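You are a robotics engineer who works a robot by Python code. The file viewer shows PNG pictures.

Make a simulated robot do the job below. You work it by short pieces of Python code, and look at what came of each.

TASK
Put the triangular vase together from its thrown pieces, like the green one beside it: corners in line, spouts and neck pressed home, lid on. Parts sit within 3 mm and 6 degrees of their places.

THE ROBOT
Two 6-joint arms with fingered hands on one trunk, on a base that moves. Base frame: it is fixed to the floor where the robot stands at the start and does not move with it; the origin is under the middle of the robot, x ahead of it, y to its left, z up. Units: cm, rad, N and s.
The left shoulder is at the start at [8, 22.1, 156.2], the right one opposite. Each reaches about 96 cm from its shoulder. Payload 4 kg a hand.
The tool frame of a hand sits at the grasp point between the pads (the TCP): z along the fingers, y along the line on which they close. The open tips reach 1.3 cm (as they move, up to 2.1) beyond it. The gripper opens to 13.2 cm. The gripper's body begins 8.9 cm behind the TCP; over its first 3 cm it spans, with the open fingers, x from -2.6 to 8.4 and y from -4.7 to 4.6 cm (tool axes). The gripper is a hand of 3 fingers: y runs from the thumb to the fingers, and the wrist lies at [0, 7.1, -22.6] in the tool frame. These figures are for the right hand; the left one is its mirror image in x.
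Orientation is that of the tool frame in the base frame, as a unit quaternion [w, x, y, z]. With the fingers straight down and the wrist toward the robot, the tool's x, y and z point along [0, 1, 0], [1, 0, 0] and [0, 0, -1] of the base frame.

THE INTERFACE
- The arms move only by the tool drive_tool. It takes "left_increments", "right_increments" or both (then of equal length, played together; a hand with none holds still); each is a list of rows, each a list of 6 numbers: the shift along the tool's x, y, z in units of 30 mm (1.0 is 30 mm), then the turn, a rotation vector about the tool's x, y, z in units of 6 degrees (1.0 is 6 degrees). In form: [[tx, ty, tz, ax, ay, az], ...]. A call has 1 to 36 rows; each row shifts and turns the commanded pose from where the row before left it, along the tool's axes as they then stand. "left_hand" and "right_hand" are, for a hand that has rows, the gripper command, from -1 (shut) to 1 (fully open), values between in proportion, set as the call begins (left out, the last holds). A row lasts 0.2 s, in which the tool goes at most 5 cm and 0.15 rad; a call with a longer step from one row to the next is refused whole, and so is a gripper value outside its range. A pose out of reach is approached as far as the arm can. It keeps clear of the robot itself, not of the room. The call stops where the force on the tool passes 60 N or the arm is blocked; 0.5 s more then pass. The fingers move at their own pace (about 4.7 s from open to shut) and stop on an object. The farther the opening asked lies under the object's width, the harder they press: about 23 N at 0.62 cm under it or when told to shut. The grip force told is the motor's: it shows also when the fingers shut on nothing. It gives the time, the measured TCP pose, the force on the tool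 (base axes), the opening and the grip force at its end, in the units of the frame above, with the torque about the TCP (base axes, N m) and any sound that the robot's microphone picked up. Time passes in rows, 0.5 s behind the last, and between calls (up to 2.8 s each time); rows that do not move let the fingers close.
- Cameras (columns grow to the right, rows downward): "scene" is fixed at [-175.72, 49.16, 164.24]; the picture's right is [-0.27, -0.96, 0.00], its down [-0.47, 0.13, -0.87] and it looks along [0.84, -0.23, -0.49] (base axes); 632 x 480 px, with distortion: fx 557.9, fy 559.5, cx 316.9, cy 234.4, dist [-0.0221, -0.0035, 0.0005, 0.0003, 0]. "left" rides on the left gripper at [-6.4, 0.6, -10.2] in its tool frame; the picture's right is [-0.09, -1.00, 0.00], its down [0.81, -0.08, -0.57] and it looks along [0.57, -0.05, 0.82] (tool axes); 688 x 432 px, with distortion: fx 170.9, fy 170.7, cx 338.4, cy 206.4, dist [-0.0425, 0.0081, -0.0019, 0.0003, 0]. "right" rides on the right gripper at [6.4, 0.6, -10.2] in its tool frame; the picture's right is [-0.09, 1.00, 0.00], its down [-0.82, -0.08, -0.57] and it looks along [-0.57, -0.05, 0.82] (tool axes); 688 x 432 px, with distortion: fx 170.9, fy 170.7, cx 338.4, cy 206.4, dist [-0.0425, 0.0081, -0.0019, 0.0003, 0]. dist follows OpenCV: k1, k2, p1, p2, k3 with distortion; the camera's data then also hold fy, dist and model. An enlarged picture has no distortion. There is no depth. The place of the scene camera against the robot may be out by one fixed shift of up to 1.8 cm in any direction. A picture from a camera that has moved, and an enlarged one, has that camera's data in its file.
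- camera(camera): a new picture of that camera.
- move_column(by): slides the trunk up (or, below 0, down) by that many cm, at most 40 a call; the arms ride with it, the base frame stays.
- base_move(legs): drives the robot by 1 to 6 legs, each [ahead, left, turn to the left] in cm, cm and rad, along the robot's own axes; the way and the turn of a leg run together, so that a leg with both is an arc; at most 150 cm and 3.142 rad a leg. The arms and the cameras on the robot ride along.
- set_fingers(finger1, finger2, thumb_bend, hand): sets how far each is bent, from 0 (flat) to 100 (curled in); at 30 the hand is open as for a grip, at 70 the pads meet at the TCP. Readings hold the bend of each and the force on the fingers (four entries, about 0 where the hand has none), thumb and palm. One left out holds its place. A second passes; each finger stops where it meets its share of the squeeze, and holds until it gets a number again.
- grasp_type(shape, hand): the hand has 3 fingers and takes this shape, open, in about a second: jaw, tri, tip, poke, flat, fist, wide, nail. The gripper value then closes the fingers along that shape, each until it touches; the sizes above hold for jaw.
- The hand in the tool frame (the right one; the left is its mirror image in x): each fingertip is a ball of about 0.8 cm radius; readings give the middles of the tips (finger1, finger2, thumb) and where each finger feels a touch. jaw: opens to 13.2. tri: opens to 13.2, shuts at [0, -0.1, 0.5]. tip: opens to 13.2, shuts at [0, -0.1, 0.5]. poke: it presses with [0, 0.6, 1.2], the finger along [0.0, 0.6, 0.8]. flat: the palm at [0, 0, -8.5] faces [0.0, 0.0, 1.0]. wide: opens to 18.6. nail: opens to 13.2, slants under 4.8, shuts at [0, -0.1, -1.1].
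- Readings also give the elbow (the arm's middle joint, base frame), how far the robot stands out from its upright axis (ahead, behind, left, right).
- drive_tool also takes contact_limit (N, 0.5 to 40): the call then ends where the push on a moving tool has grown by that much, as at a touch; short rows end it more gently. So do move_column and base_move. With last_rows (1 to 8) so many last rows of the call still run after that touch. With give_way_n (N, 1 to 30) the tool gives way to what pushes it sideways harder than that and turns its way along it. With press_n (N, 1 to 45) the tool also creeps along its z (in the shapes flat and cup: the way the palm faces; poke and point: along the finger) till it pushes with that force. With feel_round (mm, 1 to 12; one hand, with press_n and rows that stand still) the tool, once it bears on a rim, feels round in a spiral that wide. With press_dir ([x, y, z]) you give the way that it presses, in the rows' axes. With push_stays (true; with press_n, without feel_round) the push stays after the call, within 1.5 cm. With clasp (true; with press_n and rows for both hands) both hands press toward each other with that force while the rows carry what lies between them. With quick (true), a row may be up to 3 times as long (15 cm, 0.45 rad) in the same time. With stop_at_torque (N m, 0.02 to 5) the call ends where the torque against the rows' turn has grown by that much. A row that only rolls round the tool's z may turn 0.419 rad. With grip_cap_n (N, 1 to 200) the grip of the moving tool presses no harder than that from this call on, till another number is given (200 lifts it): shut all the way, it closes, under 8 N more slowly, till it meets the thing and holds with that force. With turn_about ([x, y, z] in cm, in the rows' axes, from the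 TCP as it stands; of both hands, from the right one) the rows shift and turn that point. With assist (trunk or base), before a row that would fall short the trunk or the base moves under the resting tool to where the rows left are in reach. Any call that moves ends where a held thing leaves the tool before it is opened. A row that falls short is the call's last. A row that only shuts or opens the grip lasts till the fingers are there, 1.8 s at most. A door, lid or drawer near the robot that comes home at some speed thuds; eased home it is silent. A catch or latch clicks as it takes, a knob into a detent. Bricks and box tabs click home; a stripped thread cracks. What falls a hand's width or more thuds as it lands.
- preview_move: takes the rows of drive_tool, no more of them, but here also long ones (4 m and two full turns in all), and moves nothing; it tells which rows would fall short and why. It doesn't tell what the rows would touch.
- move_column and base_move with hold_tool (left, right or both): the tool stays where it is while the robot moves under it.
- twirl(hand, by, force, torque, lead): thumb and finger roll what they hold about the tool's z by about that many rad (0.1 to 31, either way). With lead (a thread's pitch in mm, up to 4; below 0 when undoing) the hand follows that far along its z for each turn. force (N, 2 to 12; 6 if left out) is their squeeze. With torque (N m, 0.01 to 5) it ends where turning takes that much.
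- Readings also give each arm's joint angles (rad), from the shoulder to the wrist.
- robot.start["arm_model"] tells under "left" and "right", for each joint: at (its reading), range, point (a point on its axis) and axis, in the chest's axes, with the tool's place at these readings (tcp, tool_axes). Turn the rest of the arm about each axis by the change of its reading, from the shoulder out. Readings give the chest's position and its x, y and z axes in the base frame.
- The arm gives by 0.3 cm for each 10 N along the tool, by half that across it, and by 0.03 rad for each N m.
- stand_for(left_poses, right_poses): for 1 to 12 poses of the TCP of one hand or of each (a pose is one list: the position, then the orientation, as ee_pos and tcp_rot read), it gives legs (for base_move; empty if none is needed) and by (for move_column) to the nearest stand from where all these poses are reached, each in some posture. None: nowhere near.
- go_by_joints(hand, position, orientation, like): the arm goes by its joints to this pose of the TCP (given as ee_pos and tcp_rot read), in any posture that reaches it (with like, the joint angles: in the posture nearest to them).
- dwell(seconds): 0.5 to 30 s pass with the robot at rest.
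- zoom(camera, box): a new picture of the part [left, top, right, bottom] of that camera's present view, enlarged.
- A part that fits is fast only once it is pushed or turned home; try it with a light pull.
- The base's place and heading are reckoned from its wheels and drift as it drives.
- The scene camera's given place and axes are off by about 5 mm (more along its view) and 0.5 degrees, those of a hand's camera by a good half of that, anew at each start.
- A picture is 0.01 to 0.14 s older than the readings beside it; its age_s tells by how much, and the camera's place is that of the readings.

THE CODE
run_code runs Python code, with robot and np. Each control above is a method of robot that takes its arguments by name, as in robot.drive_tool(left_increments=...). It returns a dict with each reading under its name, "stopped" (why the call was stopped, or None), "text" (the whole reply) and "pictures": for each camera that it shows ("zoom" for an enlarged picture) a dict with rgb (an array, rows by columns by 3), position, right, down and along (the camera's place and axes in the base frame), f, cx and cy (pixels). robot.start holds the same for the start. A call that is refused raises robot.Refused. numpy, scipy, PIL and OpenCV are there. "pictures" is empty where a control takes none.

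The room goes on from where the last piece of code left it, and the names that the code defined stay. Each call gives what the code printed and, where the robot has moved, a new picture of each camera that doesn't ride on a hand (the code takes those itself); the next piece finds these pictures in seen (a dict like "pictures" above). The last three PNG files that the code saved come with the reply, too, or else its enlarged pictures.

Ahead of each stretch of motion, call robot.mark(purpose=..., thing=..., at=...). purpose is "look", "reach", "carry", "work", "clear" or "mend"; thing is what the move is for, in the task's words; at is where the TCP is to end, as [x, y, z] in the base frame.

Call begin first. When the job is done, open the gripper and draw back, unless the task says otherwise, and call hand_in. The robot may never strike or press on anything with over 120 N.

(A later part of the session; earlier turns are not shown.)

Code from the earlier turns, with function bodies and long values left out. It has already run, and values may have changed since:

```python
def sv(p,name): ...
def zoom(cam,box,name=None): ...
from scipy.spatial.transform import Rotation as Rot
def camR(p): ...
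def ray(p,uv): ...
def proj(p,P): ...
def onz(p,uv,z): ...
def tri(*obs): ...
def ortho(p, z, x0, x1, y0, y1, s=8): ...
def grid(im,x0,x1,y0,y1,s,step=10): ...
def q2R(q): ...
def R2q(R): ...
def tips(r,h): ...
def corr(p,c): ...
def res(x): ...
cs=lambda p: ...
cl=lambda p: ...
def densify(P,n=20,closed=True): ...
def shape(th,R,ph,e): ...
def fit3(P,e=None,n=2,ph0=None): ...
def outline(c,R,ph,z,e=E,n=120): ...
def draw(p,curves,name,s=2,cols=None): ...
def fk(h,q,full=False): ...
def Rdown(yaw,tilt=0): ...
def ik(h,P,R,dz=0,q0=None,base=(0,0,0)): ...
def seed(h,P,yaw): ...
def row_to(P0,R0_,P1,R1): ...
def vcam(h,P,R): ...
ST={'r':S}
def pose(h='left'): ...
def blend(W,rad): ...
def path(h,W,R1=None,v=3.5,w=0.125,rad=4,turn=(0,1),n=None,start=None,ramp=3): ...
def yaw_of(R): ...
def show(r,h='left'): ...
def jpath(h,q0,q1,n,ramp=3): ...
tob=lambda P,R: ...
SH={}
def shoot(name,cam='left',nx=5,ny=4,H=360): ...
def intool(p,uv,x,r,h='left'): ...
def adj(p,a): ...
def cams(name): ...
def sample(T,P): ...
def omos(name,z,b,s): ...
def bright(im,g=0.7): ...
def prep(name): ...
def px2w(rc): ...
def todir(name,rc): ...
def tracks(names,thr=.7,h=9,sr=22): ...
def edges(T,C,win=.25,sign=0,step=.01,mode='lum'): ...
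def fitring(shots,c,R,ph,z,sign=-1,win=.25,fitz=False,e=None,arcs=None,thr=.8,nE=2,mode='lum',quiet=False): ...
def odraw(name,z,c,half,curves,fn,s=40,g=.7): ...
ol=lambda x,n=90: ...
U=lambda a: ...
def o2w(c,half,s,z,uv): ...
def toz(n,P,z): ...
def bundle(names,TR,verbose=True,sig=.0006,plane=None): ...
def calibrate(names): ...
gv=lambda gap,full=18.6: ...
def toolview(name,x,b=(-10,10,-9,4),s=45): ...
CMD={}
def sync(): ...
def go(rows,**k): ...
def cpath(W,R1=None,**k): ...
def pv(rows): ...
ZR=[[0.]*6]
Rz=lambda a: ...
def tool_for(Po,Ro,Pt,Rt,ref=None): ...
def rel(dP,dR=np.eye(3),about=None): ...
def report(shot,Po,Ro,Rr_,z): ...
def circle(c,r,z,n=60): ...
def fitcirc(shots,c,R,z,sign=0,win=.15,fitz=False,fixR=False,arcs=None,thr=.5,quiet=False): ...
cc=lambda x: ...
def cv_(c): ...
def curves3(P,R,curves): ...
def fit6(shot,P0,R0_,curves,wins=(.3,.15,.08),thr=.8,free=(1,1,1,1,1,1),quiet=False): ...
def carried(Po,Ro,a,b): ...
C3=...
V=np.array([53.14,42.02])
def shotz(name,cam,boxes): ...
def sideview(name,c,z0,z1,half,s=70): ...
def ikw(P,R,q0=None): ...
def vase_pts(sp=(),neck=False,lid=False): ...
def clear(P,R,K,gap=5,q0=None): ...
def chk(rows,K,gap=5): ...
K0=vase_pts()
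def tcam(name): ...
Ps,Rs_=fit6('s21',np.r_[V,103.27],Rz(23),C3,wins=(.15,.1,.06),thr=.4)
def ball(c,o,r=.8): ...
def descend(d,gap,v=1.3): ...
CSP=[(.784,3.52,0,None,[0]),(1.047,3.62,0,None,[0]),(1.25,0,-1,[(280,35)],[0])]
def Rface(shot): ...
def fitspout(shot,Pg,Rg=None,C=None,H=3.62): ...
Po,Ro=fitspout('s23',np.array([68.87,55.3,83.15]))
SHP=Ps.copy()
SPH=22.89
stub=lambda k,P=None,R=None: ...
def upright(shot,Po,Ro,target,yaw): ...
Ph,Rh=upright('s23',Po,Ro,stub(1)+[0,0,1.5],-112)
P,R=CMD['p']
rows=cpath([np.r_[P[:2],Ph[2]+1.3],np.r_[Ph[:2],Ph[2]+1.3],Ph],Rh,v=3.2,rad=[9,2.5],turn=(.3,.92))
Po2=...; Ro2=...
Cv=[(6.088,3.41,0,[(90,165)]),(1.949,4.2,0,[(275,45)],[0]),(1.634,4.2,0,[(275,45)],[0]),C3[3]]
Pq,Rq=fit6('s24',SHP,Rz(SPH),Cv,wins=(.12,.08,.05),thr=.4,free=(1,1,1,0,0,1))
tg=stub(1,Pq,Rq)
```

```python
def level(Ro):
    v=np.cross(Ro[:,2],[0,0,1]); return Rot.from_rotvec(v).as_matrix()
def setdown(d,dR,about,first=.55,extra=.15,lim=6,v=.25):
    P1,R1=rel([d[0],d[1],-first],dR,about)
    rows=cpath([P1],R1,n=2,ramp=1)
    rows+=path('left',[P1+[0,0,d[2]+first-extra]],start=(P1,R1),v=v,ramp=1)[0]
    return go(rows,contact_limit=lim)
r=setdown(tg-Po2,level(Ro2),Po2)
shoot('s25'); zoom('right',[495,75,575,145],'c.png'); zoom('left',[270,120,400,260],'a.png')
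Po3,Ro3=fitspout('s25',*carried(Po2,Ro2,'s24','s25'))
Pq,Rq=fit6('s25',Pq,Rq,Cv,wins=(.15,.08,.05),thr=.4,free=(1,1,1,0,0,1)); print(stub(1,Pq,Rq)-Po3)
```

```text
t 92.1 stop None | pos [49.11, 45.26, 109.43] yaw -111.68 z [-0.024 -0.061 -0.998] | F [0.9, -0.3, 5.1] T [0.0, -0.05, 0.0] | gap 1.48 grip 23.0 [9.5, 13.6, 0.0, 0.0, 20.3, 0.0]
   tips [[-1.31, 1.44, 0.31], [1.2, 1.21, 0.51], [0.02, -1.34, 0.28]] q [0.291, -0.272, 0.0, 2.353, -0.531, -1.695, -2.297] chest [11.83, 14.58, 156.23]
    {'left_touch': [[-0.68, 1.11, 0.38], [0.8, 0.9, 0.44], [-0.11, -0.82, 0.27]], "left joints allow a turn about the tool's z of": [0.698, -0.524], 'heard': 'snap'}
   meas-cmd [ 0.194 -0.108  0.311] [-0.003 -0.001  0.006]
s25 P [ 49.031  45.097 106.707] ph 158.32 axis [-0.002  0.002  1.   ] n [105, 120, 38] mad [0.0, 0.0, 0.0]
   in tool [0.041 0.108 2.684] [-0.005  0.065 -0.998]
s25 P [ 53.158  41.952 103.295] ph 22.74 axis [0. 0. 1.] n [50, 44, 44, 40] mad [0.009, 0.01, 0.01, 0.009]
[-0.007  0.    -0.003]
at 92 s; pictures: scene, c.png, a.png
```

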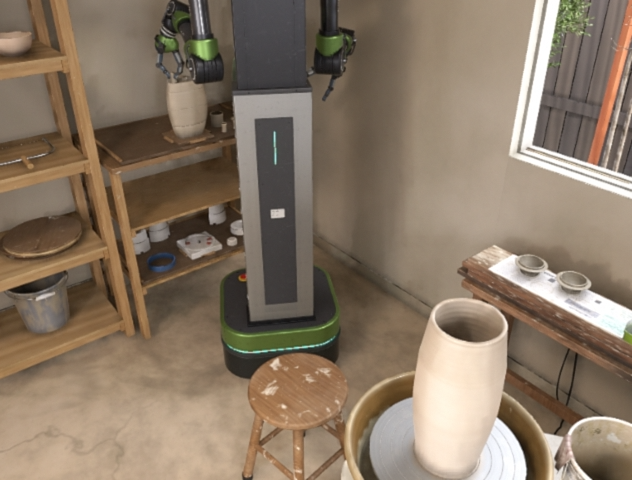

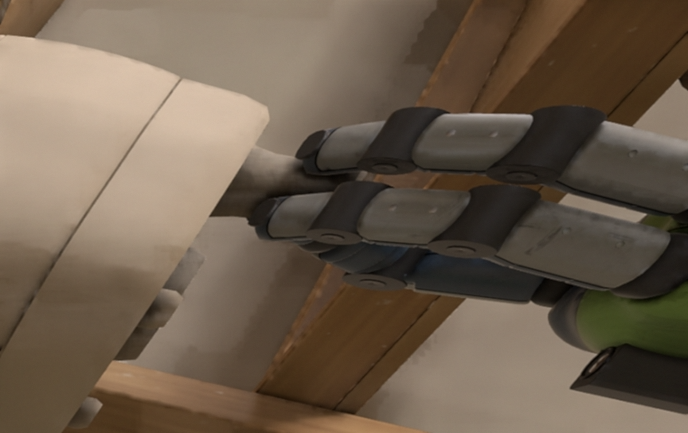

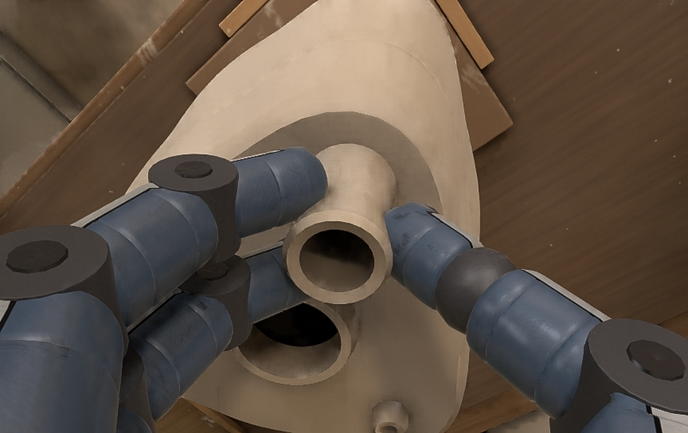

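```python
def vz(dz):
    R=CMD['p'][1]; return [list(R.T@np.array([0,0,dz])/3)+[0.,0.,0.]]
robot.mark(purpose='work',thing='first spout: press home and check with a light pull',at=[float(v) for v in pose()[0]])
r=go(vz(-.12)*2+ZR*2)
r=go(vz(.2)*3+ZR*3)
shoot('s26')
Po3,Ro3=fitspout('s26',*carried(Po3,Ro3,'s25','s26'))
Pq,Rq=fit6('s26',*carried(Pq,Rq,'s25','s26'),Cv,wins=(.15,.08,.05),thr=.4,free=(1,1,1,0,0,1)); print(stub(1,Pq,Rq)-Po3)
zoom('right',[495,75,575,145],'c.png');
```

```text
t 93.0 stop None | pos [49.1, 45.25, 109.38] yaw -111.68 z [-0.021 -0.059 -0.998] | F [0.8, 0.1, 10.2] T [0.0, -0.01, 0.02] | gap 1.5 grip 23.4 [10.3, 14.2, 0.0, 0.1, 21.5, 0.1]
   tips [[-1.31, 1.44, 0.31], [1.21, 1.18, 0.41], [0.02, -1.34, 0.28]] q [0.291, -0.274, 0.0, 2.351, -0.531, -1.689, -2.293] chest [11.81, 14.56, 156.23]
    {'left_mean force': [1.01, -0.85, 9.7], 'left_touch': [[-0.72, 1.12, 0.39], [0.92, 0.76, 0.39], [-0.02, -0.7, 0.22]], 'right_mean force': [0.12, 0.02, -0.63], "left joints allow a turn about the tool's z of": [0.698, -0.524]}
   meas-cmd [ 0.184 -0.118  0.501] [-0.001 -0.004  0.006]
t 94.3 stop None | pos [49.05, 45.28, 109.41] yaw -111.67 z [-0.026 -0.06  -0.998] | F [0.8, 0.1, -1.1] T [0.01, -0.03, -0.07] | gap 1.5 grip 23.0 [9.6, 12.9, 0.1, 0.0, 20.2, 0.1]
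   tips [[-1.31, 1.44, 0.31], [1.18, 1.18, 0.54], [0.02, -1.34, 0.28]] q [0.29, -0.274, 0.0, 2.356, -0.532, -1.698, -2.299] chest [11.89, 14.69, 156.26]
    {'left_mean force': [0.32, -0.58, -0.5], 'left_touch': [[-0.69, 1.13, 0.38], [0.77, 0.79, 0.3], [-0.11, -0.85, 0.27]], 'right_mean force': [0.2, 0.15, 0.22], "left joints allow a turn about the tool's z of": [0.698, -0.524]}
   meas-cmd [ 0.134 -0.088 -0.069] [-0.002  0.001  0.006]
s26 P [ 48.91   45.002 106.639] ph 158.41 axis [0.001 0.004 1.   ] n [101, 120, 38] mad [0.002, 0.001, 0.002]
   in tool [0.042 0.086 2.714] [-0.006  0.065 -0.998]
s26 P [ 53.033  41.878 103.236] ph 22.89 axis [0.003 0.001 1.   ] n [48, 44, 43, 39] mad [0.001, 0.009, 0.009, 0.002]
[-0.008  0.013  0.018]
at 94 s; pictures: scene, c.png
```

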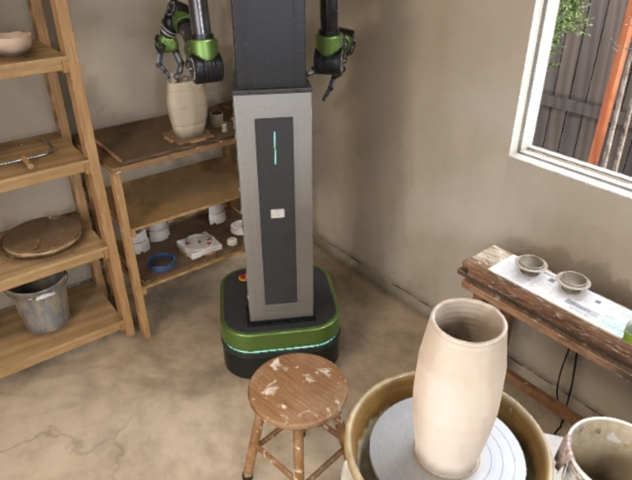

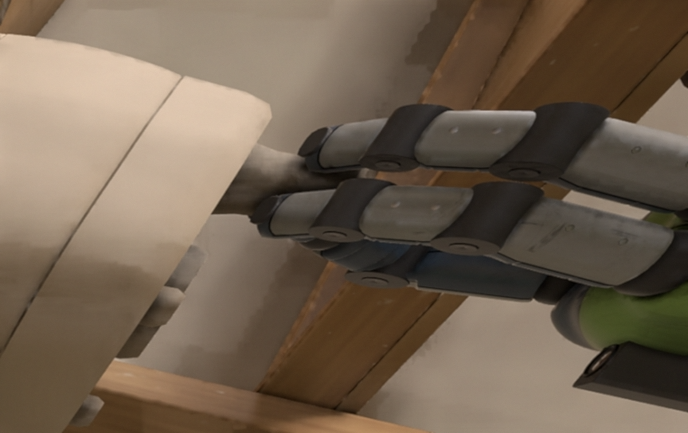

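```python
r=go(vz(.13)+ZR*4)
shoot('s27')
Po3,Ro3=fitspout('s27',*carried(Po3,Ro3,'s26','s27'))
Pq,Rq=fit6('s27',*carried(Pq,Rq,'s26','s27'),Cv,wins=(.15,.08,.05),thr=.4); print(stub(1,Pq,Rq)-Po3)
zoom('right',[495,75,575,145],'c.png');
```

```text
t 95.4 stop None | pos [49.2, 45.26, 109.57] yaw -111.67 z [-0.026 -0.06  -0.998] | F [-0.3, 0.4, -2.8] T [0.05, -0.01, -0.03] | gap 1.52 grip 22.7 [10.3, 12.5, 0.1, 0.0, 20.2, 0.0]
   tips [[-1.31, 1.44, 0.31], [1.18, 1.18, 0.54], [0.02, -1.34, 0.28]] q [0.29, -0.272, 0.0, 2.358, -0.534, -1.7, -2.299] chest [11.89, 14.69, 156.26]
    {'left_mean force': [0.37, -0.49, -2.41], 'left_touch': [[-0.71, 1.13, 0.44], [0.85, 0.71, 0.47], [-0.05, -0.81, 0.39]], 'right_mean force': [0.38, 0.27, -0.27], "left joints allow a turn about the tool's z of": [0.698, -0.524]}
   meas-cmd [ 0.284 -0.108 -0.039] [-0.002  0.001  0.006]
s27 P [ 49.058  45.086 106.842] ph 158.46 axis [ 0.007 -0.002  1.   ] n [104, 120, 38] mad [0.0, 0.0, 0.001]
   in tool [0.024 0.072 2.719] [ 0.003  0.065 -0.998]
s27 P [ 53.171  41.966 103.392] ph 22.81 axis [ 0.007 -0.003  1.   ] n [49, 44, 42, 40] mad [0.001, 0.005, 0.009, 0.001]
[-0.001  0.009 -0.001]
at 95 s; pictures: scene, c.png
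```

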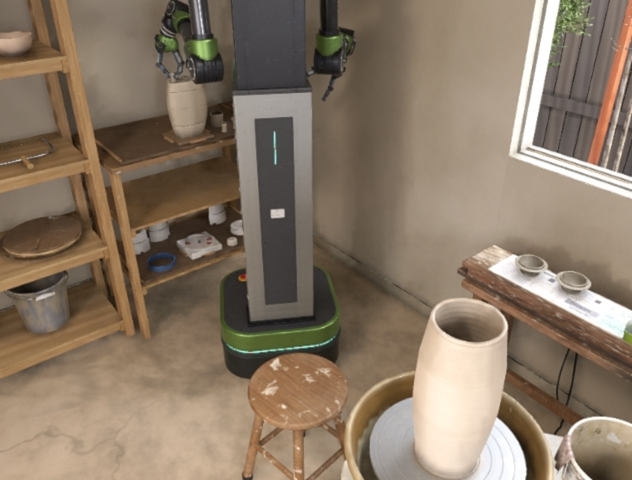

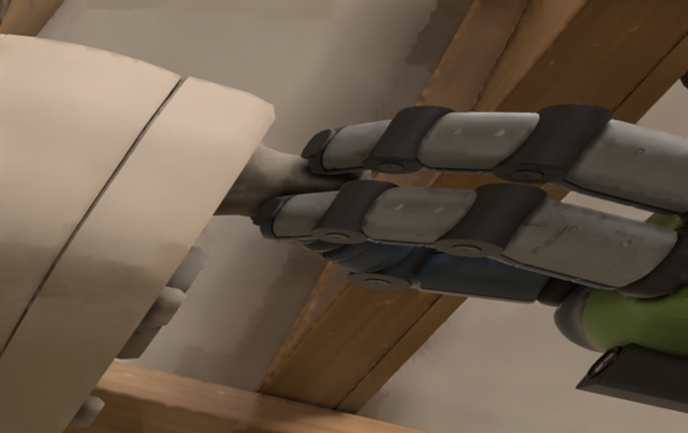

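```python
robot.mark(purpose='clear',thing='first spout',at=[49.2,45.3,113.8])
r=go(vz(-.2)+ZR*2,left_hand=gv(4.6))
GA=np.r_[57.96,21.33,86.0]-.22*U(-115)
P,R=CMD['p']
rows=cpath([np.r_[P[:2],114],np.r_[GA[:2]+[.3,-.8],113.5],np.r_[GA[:2],90.5]],Rdown(-115),v=3.2,rad=[2.5,9],turn=(.1,.9))
K1=vase_pts((1,)); chk(rows,K1,4.6)
if r['left_finger_gap']>3.8 and pv(rows):
    robot.mark(purpose='reach',thing='second spout',at=[float(v) for v in GA])
    r=go(rows+ZR)
    shoot('s28'); sv(SH['s28']['full'],'a.png')
    Po,Ro=fitspout('s28',np.array([57.96,21.33,83.15]))
```

```text
t 96.6 stop None | pos [48.99, 45.22, 109.4] yaw -111.67 z [-0.028 -0.062 -0.998] | F [-0.3, -0.1, 0.4] T [-0.02, -0.02, 0.01] | gap 4.55 grip 0.2 [0.1, 0.0, 0.0, 0.0, 0.1, 0.0]
   tips [[-1.15, 3.06, 0.46], [1.17, 3.08, 0.4], [0.02, -3.09, 0.39]] q [0.29, -0.272, 0.0, 2.353, -0.532, -1.696, -2.297] chest [11.86, 14.69, 156.26]
    {'left_mean force': [-0.04, -0.27, 0.11], 'right_mean force': [0.13, -0.19, -0.1], "left joints allow a turn about the tool's z of": [0.698, -0.524]}
   meas-cmd [ 0.074 -0.148 -0.009] [-0.004  0.003  0.006]
f2b 1.0/0.20 | thb 1.3/0.17 | thb 2.1/0.14 | thb 2.4/0.11 | thb 4.2/0.07 | thb 4.8/0.02 | thb 5.0/-0.29 | thb 6.4/-1.03 | thb 8.1/-1.57 | thb 9.6/-1.58 | thb 10.8/-0.82 | thb 11.0/0.02 | tha 10.2/0.09 | tha 9.4/0.15 | tha 8.7/0.22 | tha 8.2/0.29 | tha 7.9/0.35 | cam 7.7/0.39 | cam 7.5/0.41
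19 left hand would fall short: row 7, 8, 9 (row 7: joint 5 at its end (1 is at the shoulder); short by 0.7 cm and 0.0 rad; another posture of the arm reaches the last pose; with assist the robot looks for a place from which the rows are in reach)
at 97 s; pictures: scene
```

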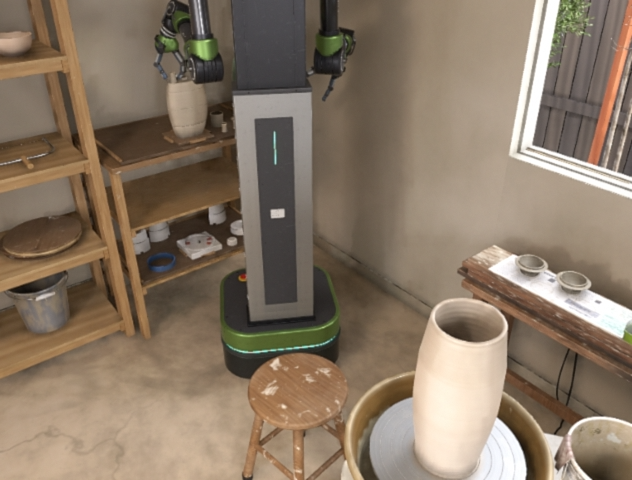

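```python
GA=np.r_[57.96,21.33,86.0]-.22*U(-130)
rows=cpath([np.r_[P[:2],114],np.r_[GA[:2]+[.3,-.8],110],np.r_[GA[:2],90.5]],Rdown(-130),v=3.2,rad=[2.5,8],turn=(.05,.6))
chk(rows,K1,4.6)
if pv(rows):
    robot.mark(purpose='reach',thing='second spout',at=[float(v) for v in GA])
    r=go(rows+ZR)
    shoot('s28'); sv(SH['s28']['full'],'a.png')
    Po,Ro=fitspout('s28',np.array([57.96,21.33,83.15]))
```

```text
f2b 1.0/0.20 | thb 1.3/0.17 | thb 1.9/0.14 | thb 2.1/0.15 | thb 3.8/0.14 | thb 3.5/0.14 | thb 3.8/0.14 | thb 5.2/0.14 | thb 7.2/0.15 | thb 9.4/0.16 | thb 10.9/0.19 | thb 11.4/0.25 | cam 9.9/0.31 | cam 8.4/0.38 | cam 7.3/0.45 | cam 6.5/0.51 | cam 6.1/0.55 | cam 5.9/0.57
18 every row is in reach
t 100.7 stop None | pos [58.25, 21.45, 90.49] yaw -129.77 z [-0.006  0.002 -1.   ] | F [0.0, -0.3, -0.6] T [-0.03, -0.02, 0.0] | gap 4.64 grip 0.2 [0.1, 0.0, 0.1, 0.0, 0.0, 0.0]
   tips [[-1.15, 3.06, 0.46], [1.17, 3.08, 0.4], [-0.03, -3.2, 0.41]] q [-0.443, -0.014, 0.0, 1.536, -0.696, -1.449, -1.646] chest [11.79, 14.7, 156.15]
    {"left joints allow a turn about the tool's z of": [1.047, -1.047]}
   meas-cmd [ 0.149 -0.049 -0.01 ] [0.002 0.006 0.004]
s28 P [57.905 21.314 83.111] ph 140.23 axis [-0.001  0.002  1.   ] n [91, 119, 38] mad [0.0, 0.0, 0.0]
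   in tool [-0.054  0.396  7.385] [-0.009  0.    -1.   ]
at 101 s; pictures: scene, a.png
```

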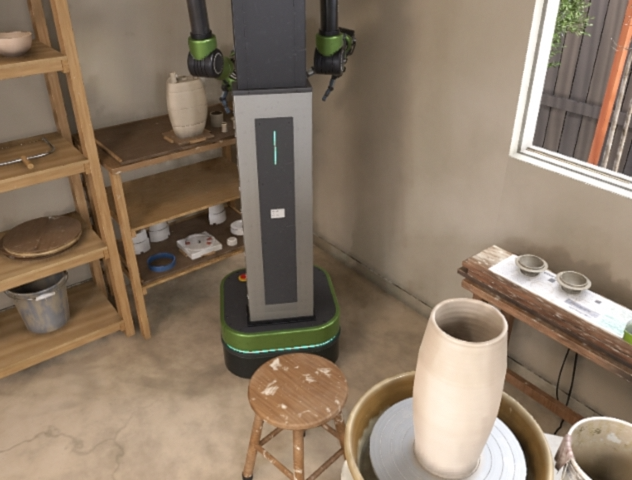

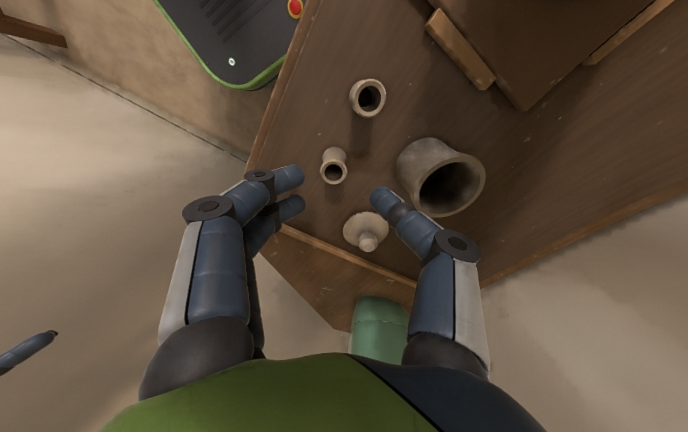

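```python
r=descend([-.09,.17,4.55],3.6)
r=go(ZR*4,left_hand=-1)
shoot('s29'); zoom('left',[270,130,400,240],'a.png')
Po,Ro=fitspout('s29',Po)
if ST['mad']<.005 and Ro[2,2]>.99 and r['left_gripper_force']>18:
    Ph,Rh=upright('s29',Po,Ro,stub(0)+[0,0,1.45],-128); print(Ph)
    robot.mark(purpose='carry',thing='second spout onto its stub',at=[float(Ph[0]),float(Ph[1]),float(Ph[2]-1.45)])
    sync(); P,R=CMD['p']
    rows=cpath([np.r_[P[:2]+[.5,0],Ph[2]+1],np.r_[Ph[:2],Ph[2]+1.3],Ph],Rh,v=3.2,rad=[9,2.5],turn=(.3,.92))
    chk(rows,K1,1.5)
    if pv(rows):
        r=go(rows+ZR)
        shoot('s30'); zoom('right',[485,75,575,160],'c.png')
        Po2,Ro2=fitspout('s30',*carried(Po,Ro,'s29','s30'))
        odraw('s30',107.5,V+[1,1],9,curves3(SHP,Rz(SPH),C3)+curves3(Po2,Ro2,CSP),'b.png',s=50)
```

```text
t 102.4 stop None | pos [57.93, 21.37, 85.91] yaw -129.88 z [-0.005  0.004 -1.   ] | F [0.3, -0.5, -0.6] T [0.05, 0.0, 0.01] | gap 3.56 grip 0.0 [0.0, 0.0, 0.1, 0.1, 0.0, 0.0]
   tips [[-1.18, 2.62, 0.54], [1.26, 2.51, 0.57], [0.02, -2.71, 0.38]] q [-0.45, 0.01, 0.0, 1.37, -0.714, -1.344, -1.548] chest [11.78, 14.7, 156.15]
    {"left joints allow a turn about the tool's z of": [1.047, -4.887]}
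   meas-cmd [ 0.007 -0.056 -0.04 ] [0.004 0.005 0.002]
t 104.3 stop None | pos [57.93, 21.37, 85.91] yaw -129.88 z [-0.005  0.004 -1.   ] | F [0.1, -0.2, 0.1] T [-0.01, 0.01, 0.04] | gap 1.43 grip 23.1 [10.2, 12.6, 0.0, 0.0, 21.6, 0.0]
   tips [[-1.22, 1.35, 0.5], [1.17, 1.31, 0.47], [0.06, -1.35, 0.19]] q [-0.45, 0.009, 0.0, 1.37, -0.712, -1.344, -1.548] chest [11.77, 14.69, 156.15]
    {'left_mean force': [0.14, -0.28, 0.14], 'left_touch': [[-0.75, 1.07, 0.44], [0.72, 0.89, 0.47], [-0.03, -0.71, 0.32]], 'right_mean force': [0.14, 0.12, -0.08], "left joints allow a turn about the tool's z of": [1.047, -4.887]}
   meas-cmd [ 0.007 -0.056 -0.04 ] [0.004 0.005 0.002]
s29 P [57.878 21.318 83.247] ph 140.13 axis [-0.037 -0.081  0.996] n [104, 120, 38] mad [0.001, 0.001, 0.0]
   in tool [-0.008  0.113  2.564] [ 0.018  0.088 -0.996]
[ 58.211  44.214 110.734]
cam 5.7/0.65 | cam 5.9/0.60 | cam 6.3/0.54 | cam 7.0/0.47 | cam 7.9/0.40 | cam 9.2/0.33 | cam 11.0/0.26 | thb 11.6/0.20 | thb 10.7/0.16 | thb 9.1/0.15 | f1b 7.1/0.17 | f1b 5.4/0.20 | f1b 4.3/0.23 | f1b 3.8/0.27 | thb 3.0/0.29 | thb 2.5/0.32 | thb 1.9/0.35
17 every row is in reach
t 108.2 stop None | pos [58.43, 44.4, 110.67] yaw -128.27 z [-0.038 -0.084 -0.996] | F [0.9, -0.4, 0.9] T [0.02, 0.01, -0.01] | gap 1.34 grip 23.5 [10.6, 12.1, 0.0, 0.1, 21.5, 0.0]
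   tips [[-1.17, 1.33, 0.44], [1.23, 1.22, 0.48], [0.01, -1.4, 0.24]] q [0.264, -0.047, 0.0, 2.187, -0.389, -1.651, -2.506] chest [11.86, 14.77, 156.08]
    {'left_touch': [[-0.76, 1.05, 0.48], [0.75, 0.82, 0.5], [0.08, -0.76, 0.31]], "left joints allow a turn about the tool's z of": [0.524, -0.698]}
   meas-cmd [ 0.219  0.186 -0.064] [-0.004 -0.003 -0.004]
s30 P [ 58.232  43.957 108.102] ph 141.77 axis [0.01  0.023 1.   ] n [120, 120, 38] mad [0.001, 0.001, 0.0]
   in tool [-0.013  0.1    2.571] [ 0.019  0.066 -0.998]
at 108 s; pictures: scene, a.png, c.png, b.png
```

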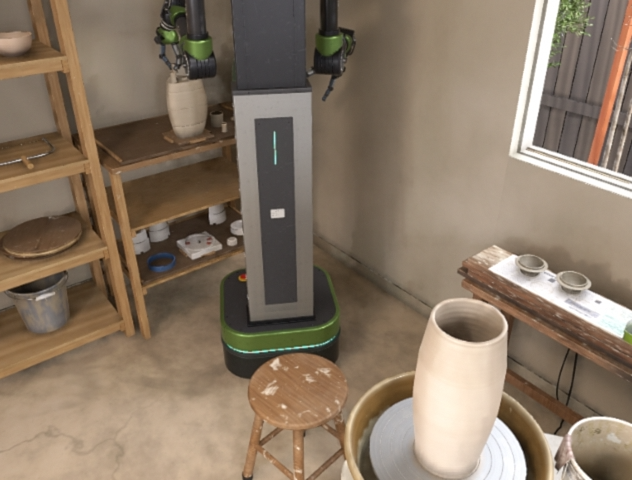

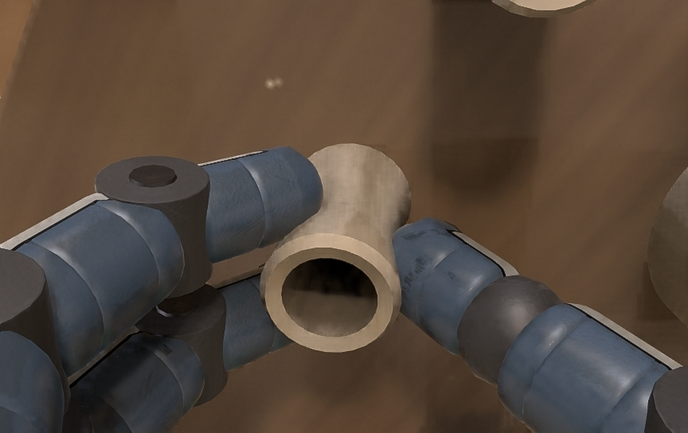

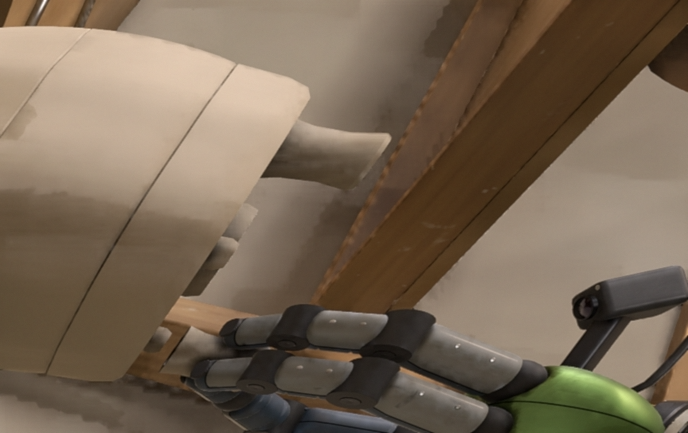

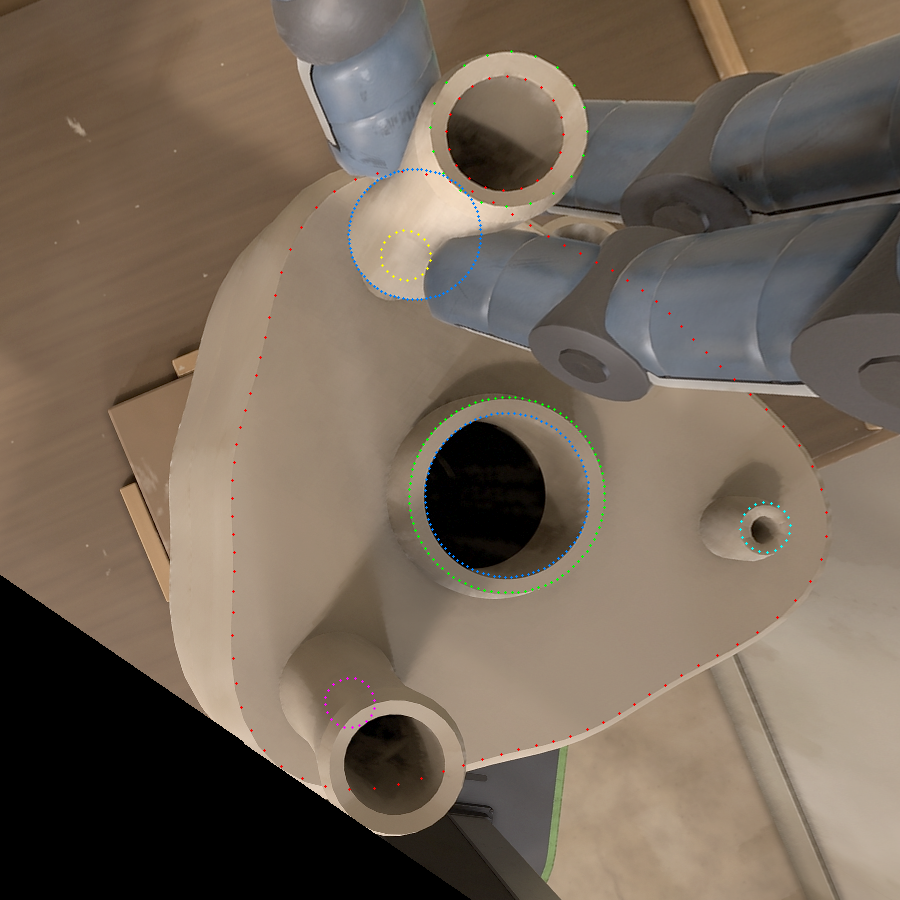

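```python
Cv=[(6.088,3.41,0,[(15,110)]),C3[1],C3[2],C3[5]]
Pq,Rq=fit6('s30',SHP,Rz(SPH),Cv,wins=(.12,.08,.05),thr=.4,free=(1,1,1,0,0,1))
tg=stub(0,Pq,Rq); print(tg,tg-Po2)
if ST['mad']<.012 and np.linalg.norm((tg-Po2)[:2])<.45:
    r=setdown(tg-Po2,level(Ro2),Po2,first=.35)
    shoot('s31'); zoom('right',[485,75,575,160],'c.png')
    Po3,Ro3=fitspout('s31',*carried(Po2,Ro2,'s30','s31'))
    Pq,Rq=fit6('s31',Pq,Rq,Cv,wins=(.15,.08,.05),thr=.4,free=(1,1,1,0,0,1)); print(stub(0,Pq,Rq)-Po3)
```

```text
s30 P [ 53.211  41.924 103.348] ph 22.71 axis [0. 0. 1.] n [60, 116, 72, 40] mad [0.001, 0.0, 0.01, 0.01]
[ 58.003  43.93  106.758] [-0.229 -0.027 -1.344]
t 110.1 stop None | pos [57.96, 44.28, 109.41] yaw -128.09 z [-0.032 -0.061 -0.998] | F [0.7, -1.0, 3.0] T [0.0, -0.02, -0.05] | gap 1.34 grip 23.3 [10.6, 13.1, 0.1, 0.1, 21.6, 0.1]
   tips [[-1.17, 1.33, 0.44], [1.23, 1.22, 0.48], [0.01, -1.4, 0.24]] q [0.248, -0.079, 0.0, 2.175, -0.417, -1.604, -2.485] chest [11.87, 14.74, 156.09]
    {'left_touch': [[-0.69, 1.04, 0.37], [0.77, 0.8, 0.53], [0.04, -0.77, 0.3]], "left joints allow a turn about the tool's z of": [0.524, -0.698], 'heard': 'snap'}
   meas-cmd [0.004 0.152 0.158] [-0.003  0.001 -0.001]
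s31 P [ 57.952  43.888 106.88 ] ph 141.92 axis [-0.002  0.008  1.   ] n [109, 119, 38] mad [0.001, 0.001, 0.0]
   in tool [0.023 0.109 2.561] [ 0.005  0.061 -0.998]
s31 P [ 53.208  41.831 103.382] ph 22.93 axis [0. 0. 1.] n [64, 111, 75, 37] mad [0.001, 0.002, 0.009, 0.01]
[ 0.041 -0.032 -0.088]
at 110 s; pictures: scene, c.png
```

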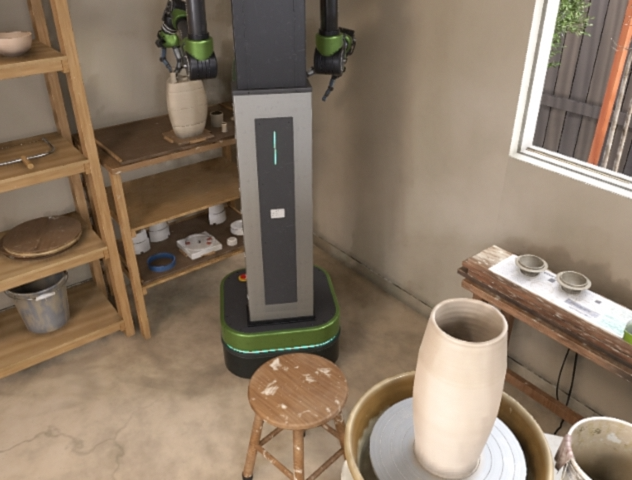

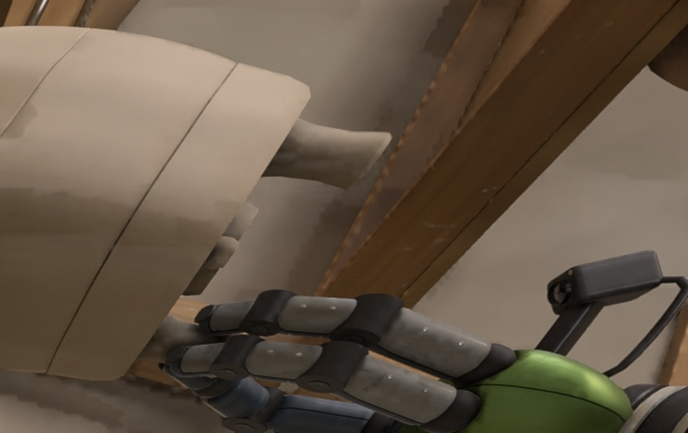

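```python
def press_pull(thing,F0,Fp=11,Fpull=2.2):
    robot.mark(purpose='work',thing=thing+': press home and check with a light pull',at=[float(v) for v in pose()[0]])
    d=min(.5,max(.1,.052*(Fp-F0)))
    r=go(vz(-d/2)*2+ZR*3); F=r['left_mean force'][2]
    d=min(1.0,.058*(F+Fpull))
    return go(vz(d/3)*3+ZR*4)
r=press_pull('second spout',3)
shoot('s32')
Po3,Ro3=fitspout('s32',*carried(Po3,Ro3,'s31','s32'))
Pq,Rq=fit6('s32',*carried(Pq,Rq,'s31','s32'),Cv,wins=(.15,.08,.05),thr=.4); print(stub(0,Pq,Rq)-Po3)
zoom('right',[485,75,575,160],'c.png');
```

```text
t 111.1 stop None | pos [58.1, 44.13, 109.2] yaw -128.09 z [-0.029 -0.06  -0.998] | F [-0.6, -0.4, 9.8] T [-0.02, 0.01, 0.03] | gap 1.35 grip 22.9 [11.5, 13.6, 0.0, 0.1, 22.7, 0.0]
   tips [[-1.17, 1.33, 0.44], [1.23, 1.22, 0.48], [0.01, -1.4, 0.24]] q [0.246, -0.077, 0.0, 2.168, -0.419, -1.597, -2.48] chest [11.72, 14.66, 156.25]
    {'left_mean force': [0.1, -0.48, 9.62], 'left_touch': [[-0.83, 1.0, 0.42], [0.86, 0.73, 0.43], [-0.08, -0.82, 0.31]], 'right_mean force': [-0.31, 0.23, -0.36], "left joints allow a turn about the tool's z of": [0.524, -0.698]}
   meas-cmd [0.144 0.002 0.364] [-0.002 -0.001 -0.001]
t 112.6 stop None | pos [57.98, 44.17, 109.47] yaw -128.09 z [-0.031 -0.059 -0.998] | F [-0.8, -0.5, -2.2] T [0.04, -0.03, 0.03] | gap 1.28 grip 23.0 [10.3, 12.4, 0.1, 0.1, 20.3, 0.0]
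   tips [[-1.22, 1.28, 0.44], [1.23, 1.22, 0.48], [0.01, -1.4, 0.24]] q [0.244, -0.077, 0.0, 2.176, -0.421, -1.606, -2.484] chest [11.91, 14.71, 156.09]
    {'left_mean force': [-0.49, -0.21, -2.17], 'left_touch': [[-0.8, 1.04, 0.45], [0.83, 0.81, 0.45], [0.03, -0.91, 0.38]], 'right_mean force': [-0.17, 0.1, -0.15], "left joints allow a turn about the tool's z of": [0.524, -0.698]}
   meas-cmd [ 0.024  0.042 -0.052] [-0.001  0.001 -0.001]
s32 P [ 57.987  43.903 106.876] ph 141.92 axis [-0.004  0.003  1.   ] n [104, 120, 38] mad [0.001, 0.001, 0.0]
   in tool [0.015 0.053 2.605] [ 0.005  0.065 -0.998]
s32 P [ 53.215  41.89  103.447] ph 23.19 axis [-0.002 -0.005  1.   ] n [64, 114, 74, 38] mad [0.0, 0.003, 0.009, 0.008]
[-0.004  0.018 -0.   ]
at 113 s; pictures: scene, c.png
```

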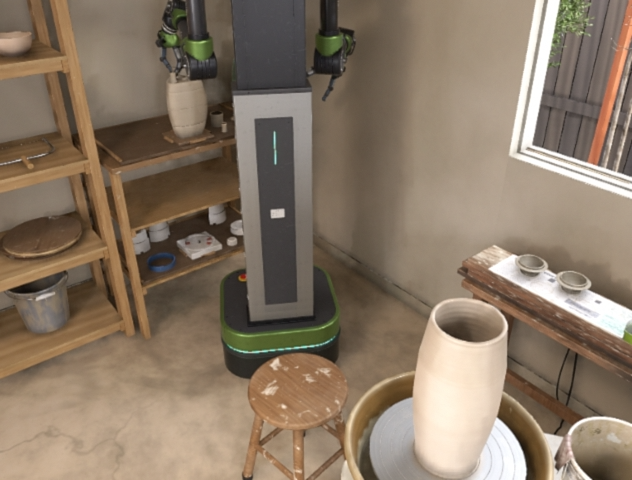

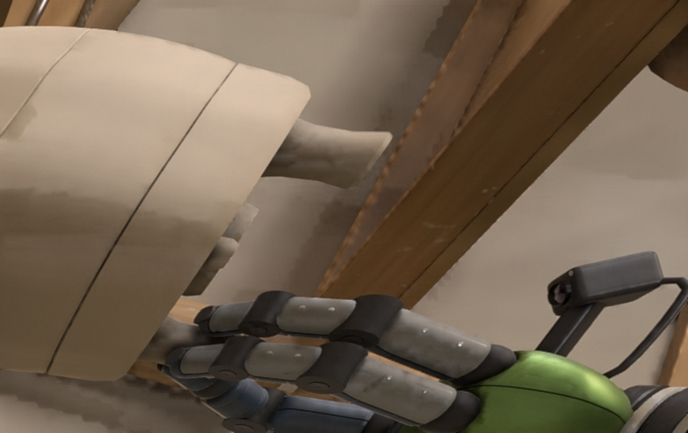

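```python
robot.mark(purpose='clear',thing='second spout',at=[58.0,44.2,113.8])
r=go(vz(-.15)+ZR*2,left_hand=gv(4.6))
GB=np.r_[54.88,26.53,86.0]-.22*U(-118)
P,R=CMD['p']
rows=cpath([np.r_[P[:2],114],np.r_[GB[:2]+[1.2,-2.5],110],np.r_[GB[:2],90.5]],Rdown(-118),v=3.0,rad=[2.5,7],turn=(.05,.5))
K2=vase_pts((0,1)); chk(rows,K2,4.6)
if r['left_finger_gap']>3.8 and pv(rows):
    robot.mark(purpose='reach',thing='third spout',at=[float(v) for v in GB])
    r=go(rows+ZR)
    shoot('s33'); sv(SH['s33']['full'],'a.png'); zoom('scene',[150,55,250,141],'b.png')
    Po,Ro=fitspout('s33',np.array([54.88,26.53,83.15]))
```

```text
t 113.8 stop None | pos [58.11, 44.32, 109.46] yaw -128.09 z [-0.031 -0.059 -0.998] | F [-0.3, 0.2, -1.1] T [0.02, -0.01, -0.05] | gap 4.82 grip 0.0 [0.0, 0.0, 0.0, 0.2, 0.0, 0.1]
   tips [[-1.16, 3.09, 0.45], [1.21, 3.23, 0.47], [0.01, -3.22, 0.4]] q [0.25, -0.077, 0.0, 2.173, -0.417, -1.604, -2.485] chest [11.9, 14.71, 156.09]
    {'left_mean force': [0.11, -0.4, -0.27], 'right_mean force': [0.13, 0.02, 0.08], "left joints allow a turn about the tool's z of": [0.524, -0.698]}
   meas-cmd [0.154 0.192 0.088] [-0.001  0.001 -0.001]
thb 1.0/0.38 | thb 1.1/0.33 | thb 1.7/0.26 | thb 1.4/0.24 | thb 2.7/0.20 | thb 4.6/0.16 | thb 5.0/0.12 | thb 5.6/0.08 | thb 6.3/0.08 | thb 6.6/0.11 | tha 5.9/0.17 | tha 4.8/0.23 | tha 3.8/0.30 | tha 3.0/0.37 | tha 2.5/0.42 | tha 2.3/0.46 | tha 2.2/0.48
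17 every row is in reach
t 117.8 stop None | pos [55.0, 26.64, 90.51] yaw -118.02 z [-0.001 -0.004 -1.   ] | F [0.0, 0.5, 0.3] T [-0.03, -0.01, 0.02] | gap 4.68 grip 0.1 [0.1, 0.0, 0.0, 0.0, 0.1, 0.1]
   tips [[-1.21, 3.11, 0.56], [1.17, 3.06, 0.49], [0.01, -3.22, 0.4]] q [-0.358, -0.12, 0.0, 1.644, -0.695, -1.524, -1.552] chest [11.89, 14.66, 156.09]
    {"left joints allow a turn about the tool's z of": [1.222, -0.873]}
   meas-cmd [ 0.017 -0.084  0.01 ] [-0.004  0.001 -0.   ]
s33 P [54.838 26.458 83.147] ph 151.91 axis [-0.002  0.002  1.   ] n [91, 120, 38] mad [0.0, 0.0, 0.0]
   in tool [-0.182  0.293  7.316] [-0.002  0.004 -1.   ]
at 118 s; pictures: scene, a.png, b.png
```

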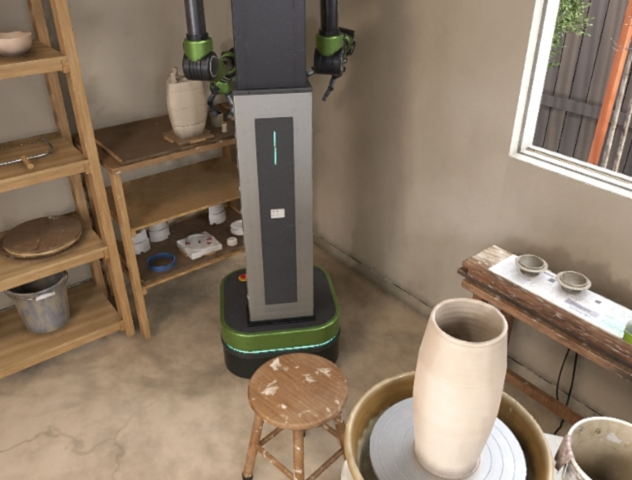

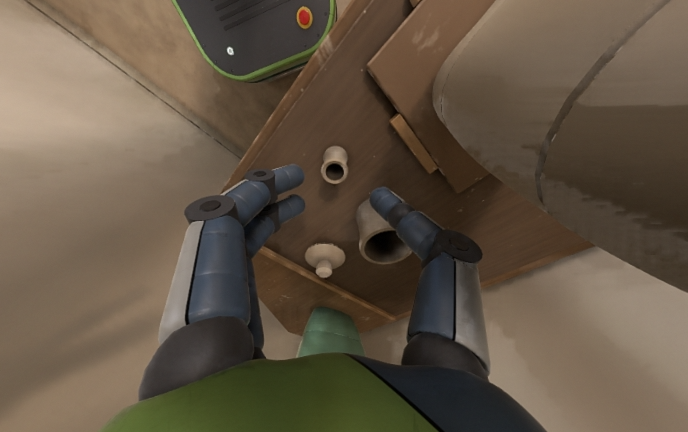

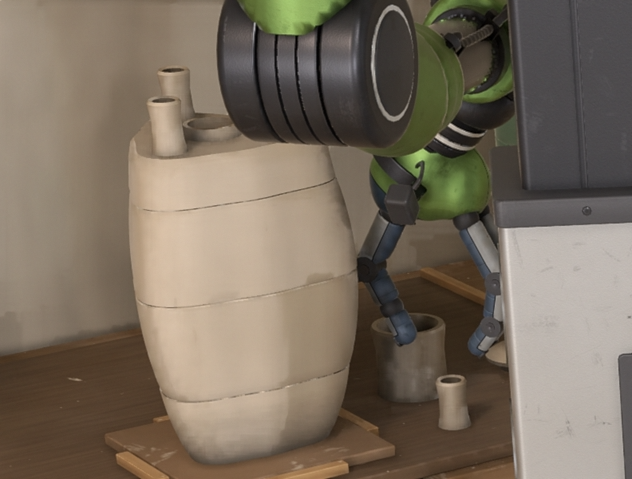

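```python
r=descend([-.17,.08,4.5],3.6)
assert np.linalg.norm(r['left_ft_force'])<2.5
r=go(ZR*4,left_hand=-1)
shoot('s34'); zoom('left',[270,130,400,240],'a.png')
Po,Ro=fitspout('s34',Po)
if ST['mad']<.005 and Ro[2,2]>.99 and r['left_gripper_force']>18:
    Ph,Rh=upright('s34',Po,Ro,stub(2)+[0,0,1.5],-135); print(Ph)
    robot.mark(purpose='carry',thing='third spout onto its stub',at=[float(Ph[0]),float(Ph[1]),float(Ph[2]-1.5)])
    sync(); P,R=CMD['p']
    rows=cpath([np.r_[P[:2]+[.8,-1.5],Ph[2]+1.2],np.r_[Ph[:2],Ph[2]+1.3],Ph],Rh,v=3.0,rad=[5,2.5],turn=(.3,.75))
    chk(rows,K2,1.5)
    if pv(rows):
        r=go(rows+ZR)
        shoot('s35'); zoom('right',[485,75,575,160],'c.png')
        Po2,Ro2=fitspout('s35',*carried(Po,Ro,'s34','s35'))
        odraw('s35',107.5,V+[0,-1],9,curves3(SHP,Rz(SPH),C3)+curves3(Po2,Ro2,CSP),'b.png',s=50)
```

```text
t 119.4 stop None | pos [54.82, 26.81, 85.97] yaw -118.02 z [-0.001 -0.004 -1.   ] | F [-0.4, -0.2, 0.0] T [0.01, 0.0, -0.04] | gap 3.59 grip 0.0 [0.0, 0.1, 0.0, 0.0, 0.0, 0.0]
   tips [[-1.22, 2.6, 0.51], [1.2, 2.6, 0.49], [0.0, -2.68, 0.34]] q [-0.36, -0.099, 0.0, 1.491, -0.703, -1.422, -1.464] chest [11.78, 14.57, 156.22]
    {"left joints allow a turn about the tool's z of": [1.222, -1.222]}
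   meas-cmd [ 0.024  0.077 -0.03 ] [-0.004  0.001 -0.   ]
t 121.5 stop None | pos [54.82, 26.81, 85.97] yaw -118.02 z [-0.001 -0.004 -1.   ] | F [0.3, 0.2, 0.6] T [0.02, 0.03, -0.04] | gap 1.5 grip 15.4 [6.9, 7.8, 0.0, 0.0, 13.8, 0.1]
   tips [[-1.17, 1.42, 0.49], [1.15, 1.5, 0.49], [0.02, -1.32, 0.31]] q [-0.36, -0.099, 0.0, 1.491, -0.703, -1.422, -1.464] chest [11.78, 14.58, 156.22]
    {'left_mean force': [0.16, -0.01, 0.06], 'left_touch': [[-0.76, 1.01, 0.49], [0.86, 0.95, 0.4], [-0.15, -0.71, 0.33]], 'right_mean force': [0.01, 0.17, 0.1], "left joints allow a turn about the tool's z of": [1.222, -1.222]}
   meas-cmd [ 0.024  0.077 -0.03 ] [-0.004  0.001 -0.   ]
s34 P [54.98  26.422 83.284] ph 151.96 axis [-0.043 -0.055  0.998] n [98, 120, 38] mad [0.001, 0.001, 0.0]
   in tool [0.148 0.166 2.752] [-0.011  0.076 -0.997]
at 122 s; pictures: scene, a.png
```

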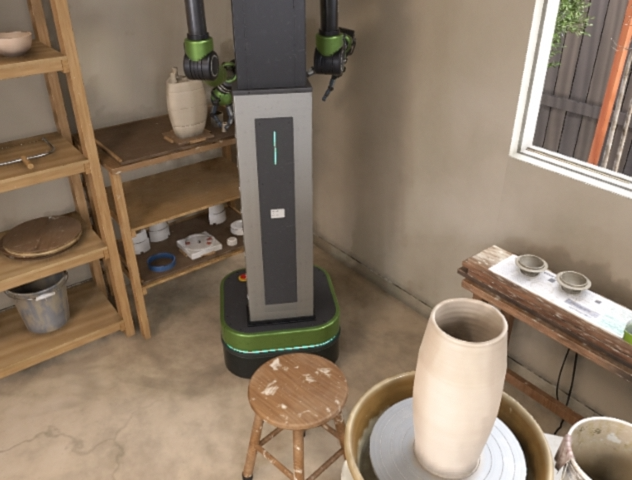

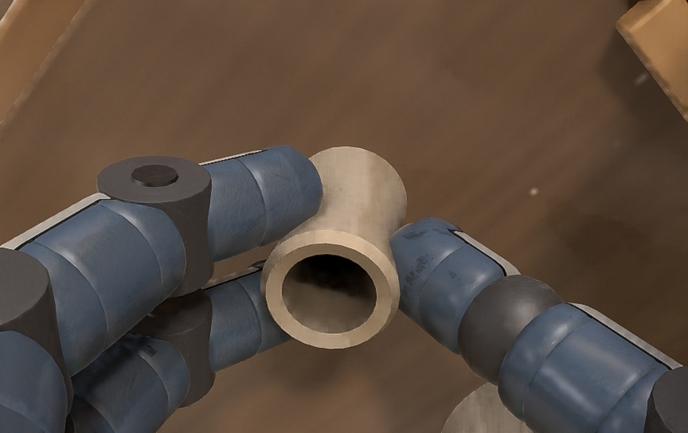

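```python
Ph,Rh=upright('s34',Po,Ro,stub(2)+[0,0,1.5],-135); print(Ph)
robot.mark(purpose='carry',thing='third spout onto its stub',at=[float(Ph[0]),float(Ph[1]),float(Ph[2]-1.5)])
sync(); P,R=CMD['p']
rows=cpath([np.r_[P[:2]+[.8,-1.5],Ph[2]+1.2],np.r_[Ph[:2],Ph[2]+1.3],Ph],Rh,v=3.0,rad=[5,2.5],turn=(.3,.75))
chk(rows,K2,1.5)
if pv(rows):
    r=go(rows+ZR)
    shoot('s35'); zoom('right',[485,75,575,160],'c.png')
    Po2,Ro2=fitspout('s35',*carried(Po,Ro,'s34','s35'))
    odraw('s35',107.5,V+[0,-1],9,curves3(SHP,Rz(SPH),C3)+curves3(Po2,Ro2,CSP),'b.png',s=50)
```

```text
[ 52.784  37.095 110.973]
palm 2.1/0.57 | tha 2.3/0.53 | tha 2.3/0.47 | tha 2.6/0.41 | tha 3.1/0.34 | tha 3.9/0.28 | tha 5.1/0.25 | thb 6.7/0.22 | thb 7.8/0.18 | thb 7.5/0.16 | thb 6.0/0.17 | thb 4.3/0.21 | thb 3.3/0.23 | thb 2.8/0.22 | thb 2.1/0.24
15 every row is in reach
t 125.0 stop None | pos [52.98, 37.14, 111.14] yaw -135.05 z [-0.062 -0.046 -0.997] | F [-1.0, 0.1, 0.3] T [0.02, -0.02, 0.04] | gap 1.49 grip 16.1 [7.7, 7.5, 0.1, 0.1, 13.9, 0.1]
   tips [[-1.17, 1.42, 0.49], [1.1, 1.39, 0.4], [0.02, -1.32, 0.31]] q [0.019, -0.194, 0.0, 2.342, -0.478, -1.712, -2.44] chest [11.76, 14.61, 156.22]
    {'left_touch': [[-0.73, 1.07, 0.53], [0.81, 1.04, 0.49], [-0.14, -0.8, 0.31]], "left joints allow a turn about the tool's z of": [0.524, -0.524]}
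   meas-cmd [0.196 0.045 0.167] [-0.     0.001 -0.001]
s35 P [ 52.67   36.854 108.319] ph 135.02 axis [0.023 0.029 0.999] n [118, 118, 35] mad [0.001, 0.001, 0.002]
   in tool [0.164 0.19  2.752] [-0.017  0.042 -0.999]
at 125 s; pictures: scene, c.png, b.png
```

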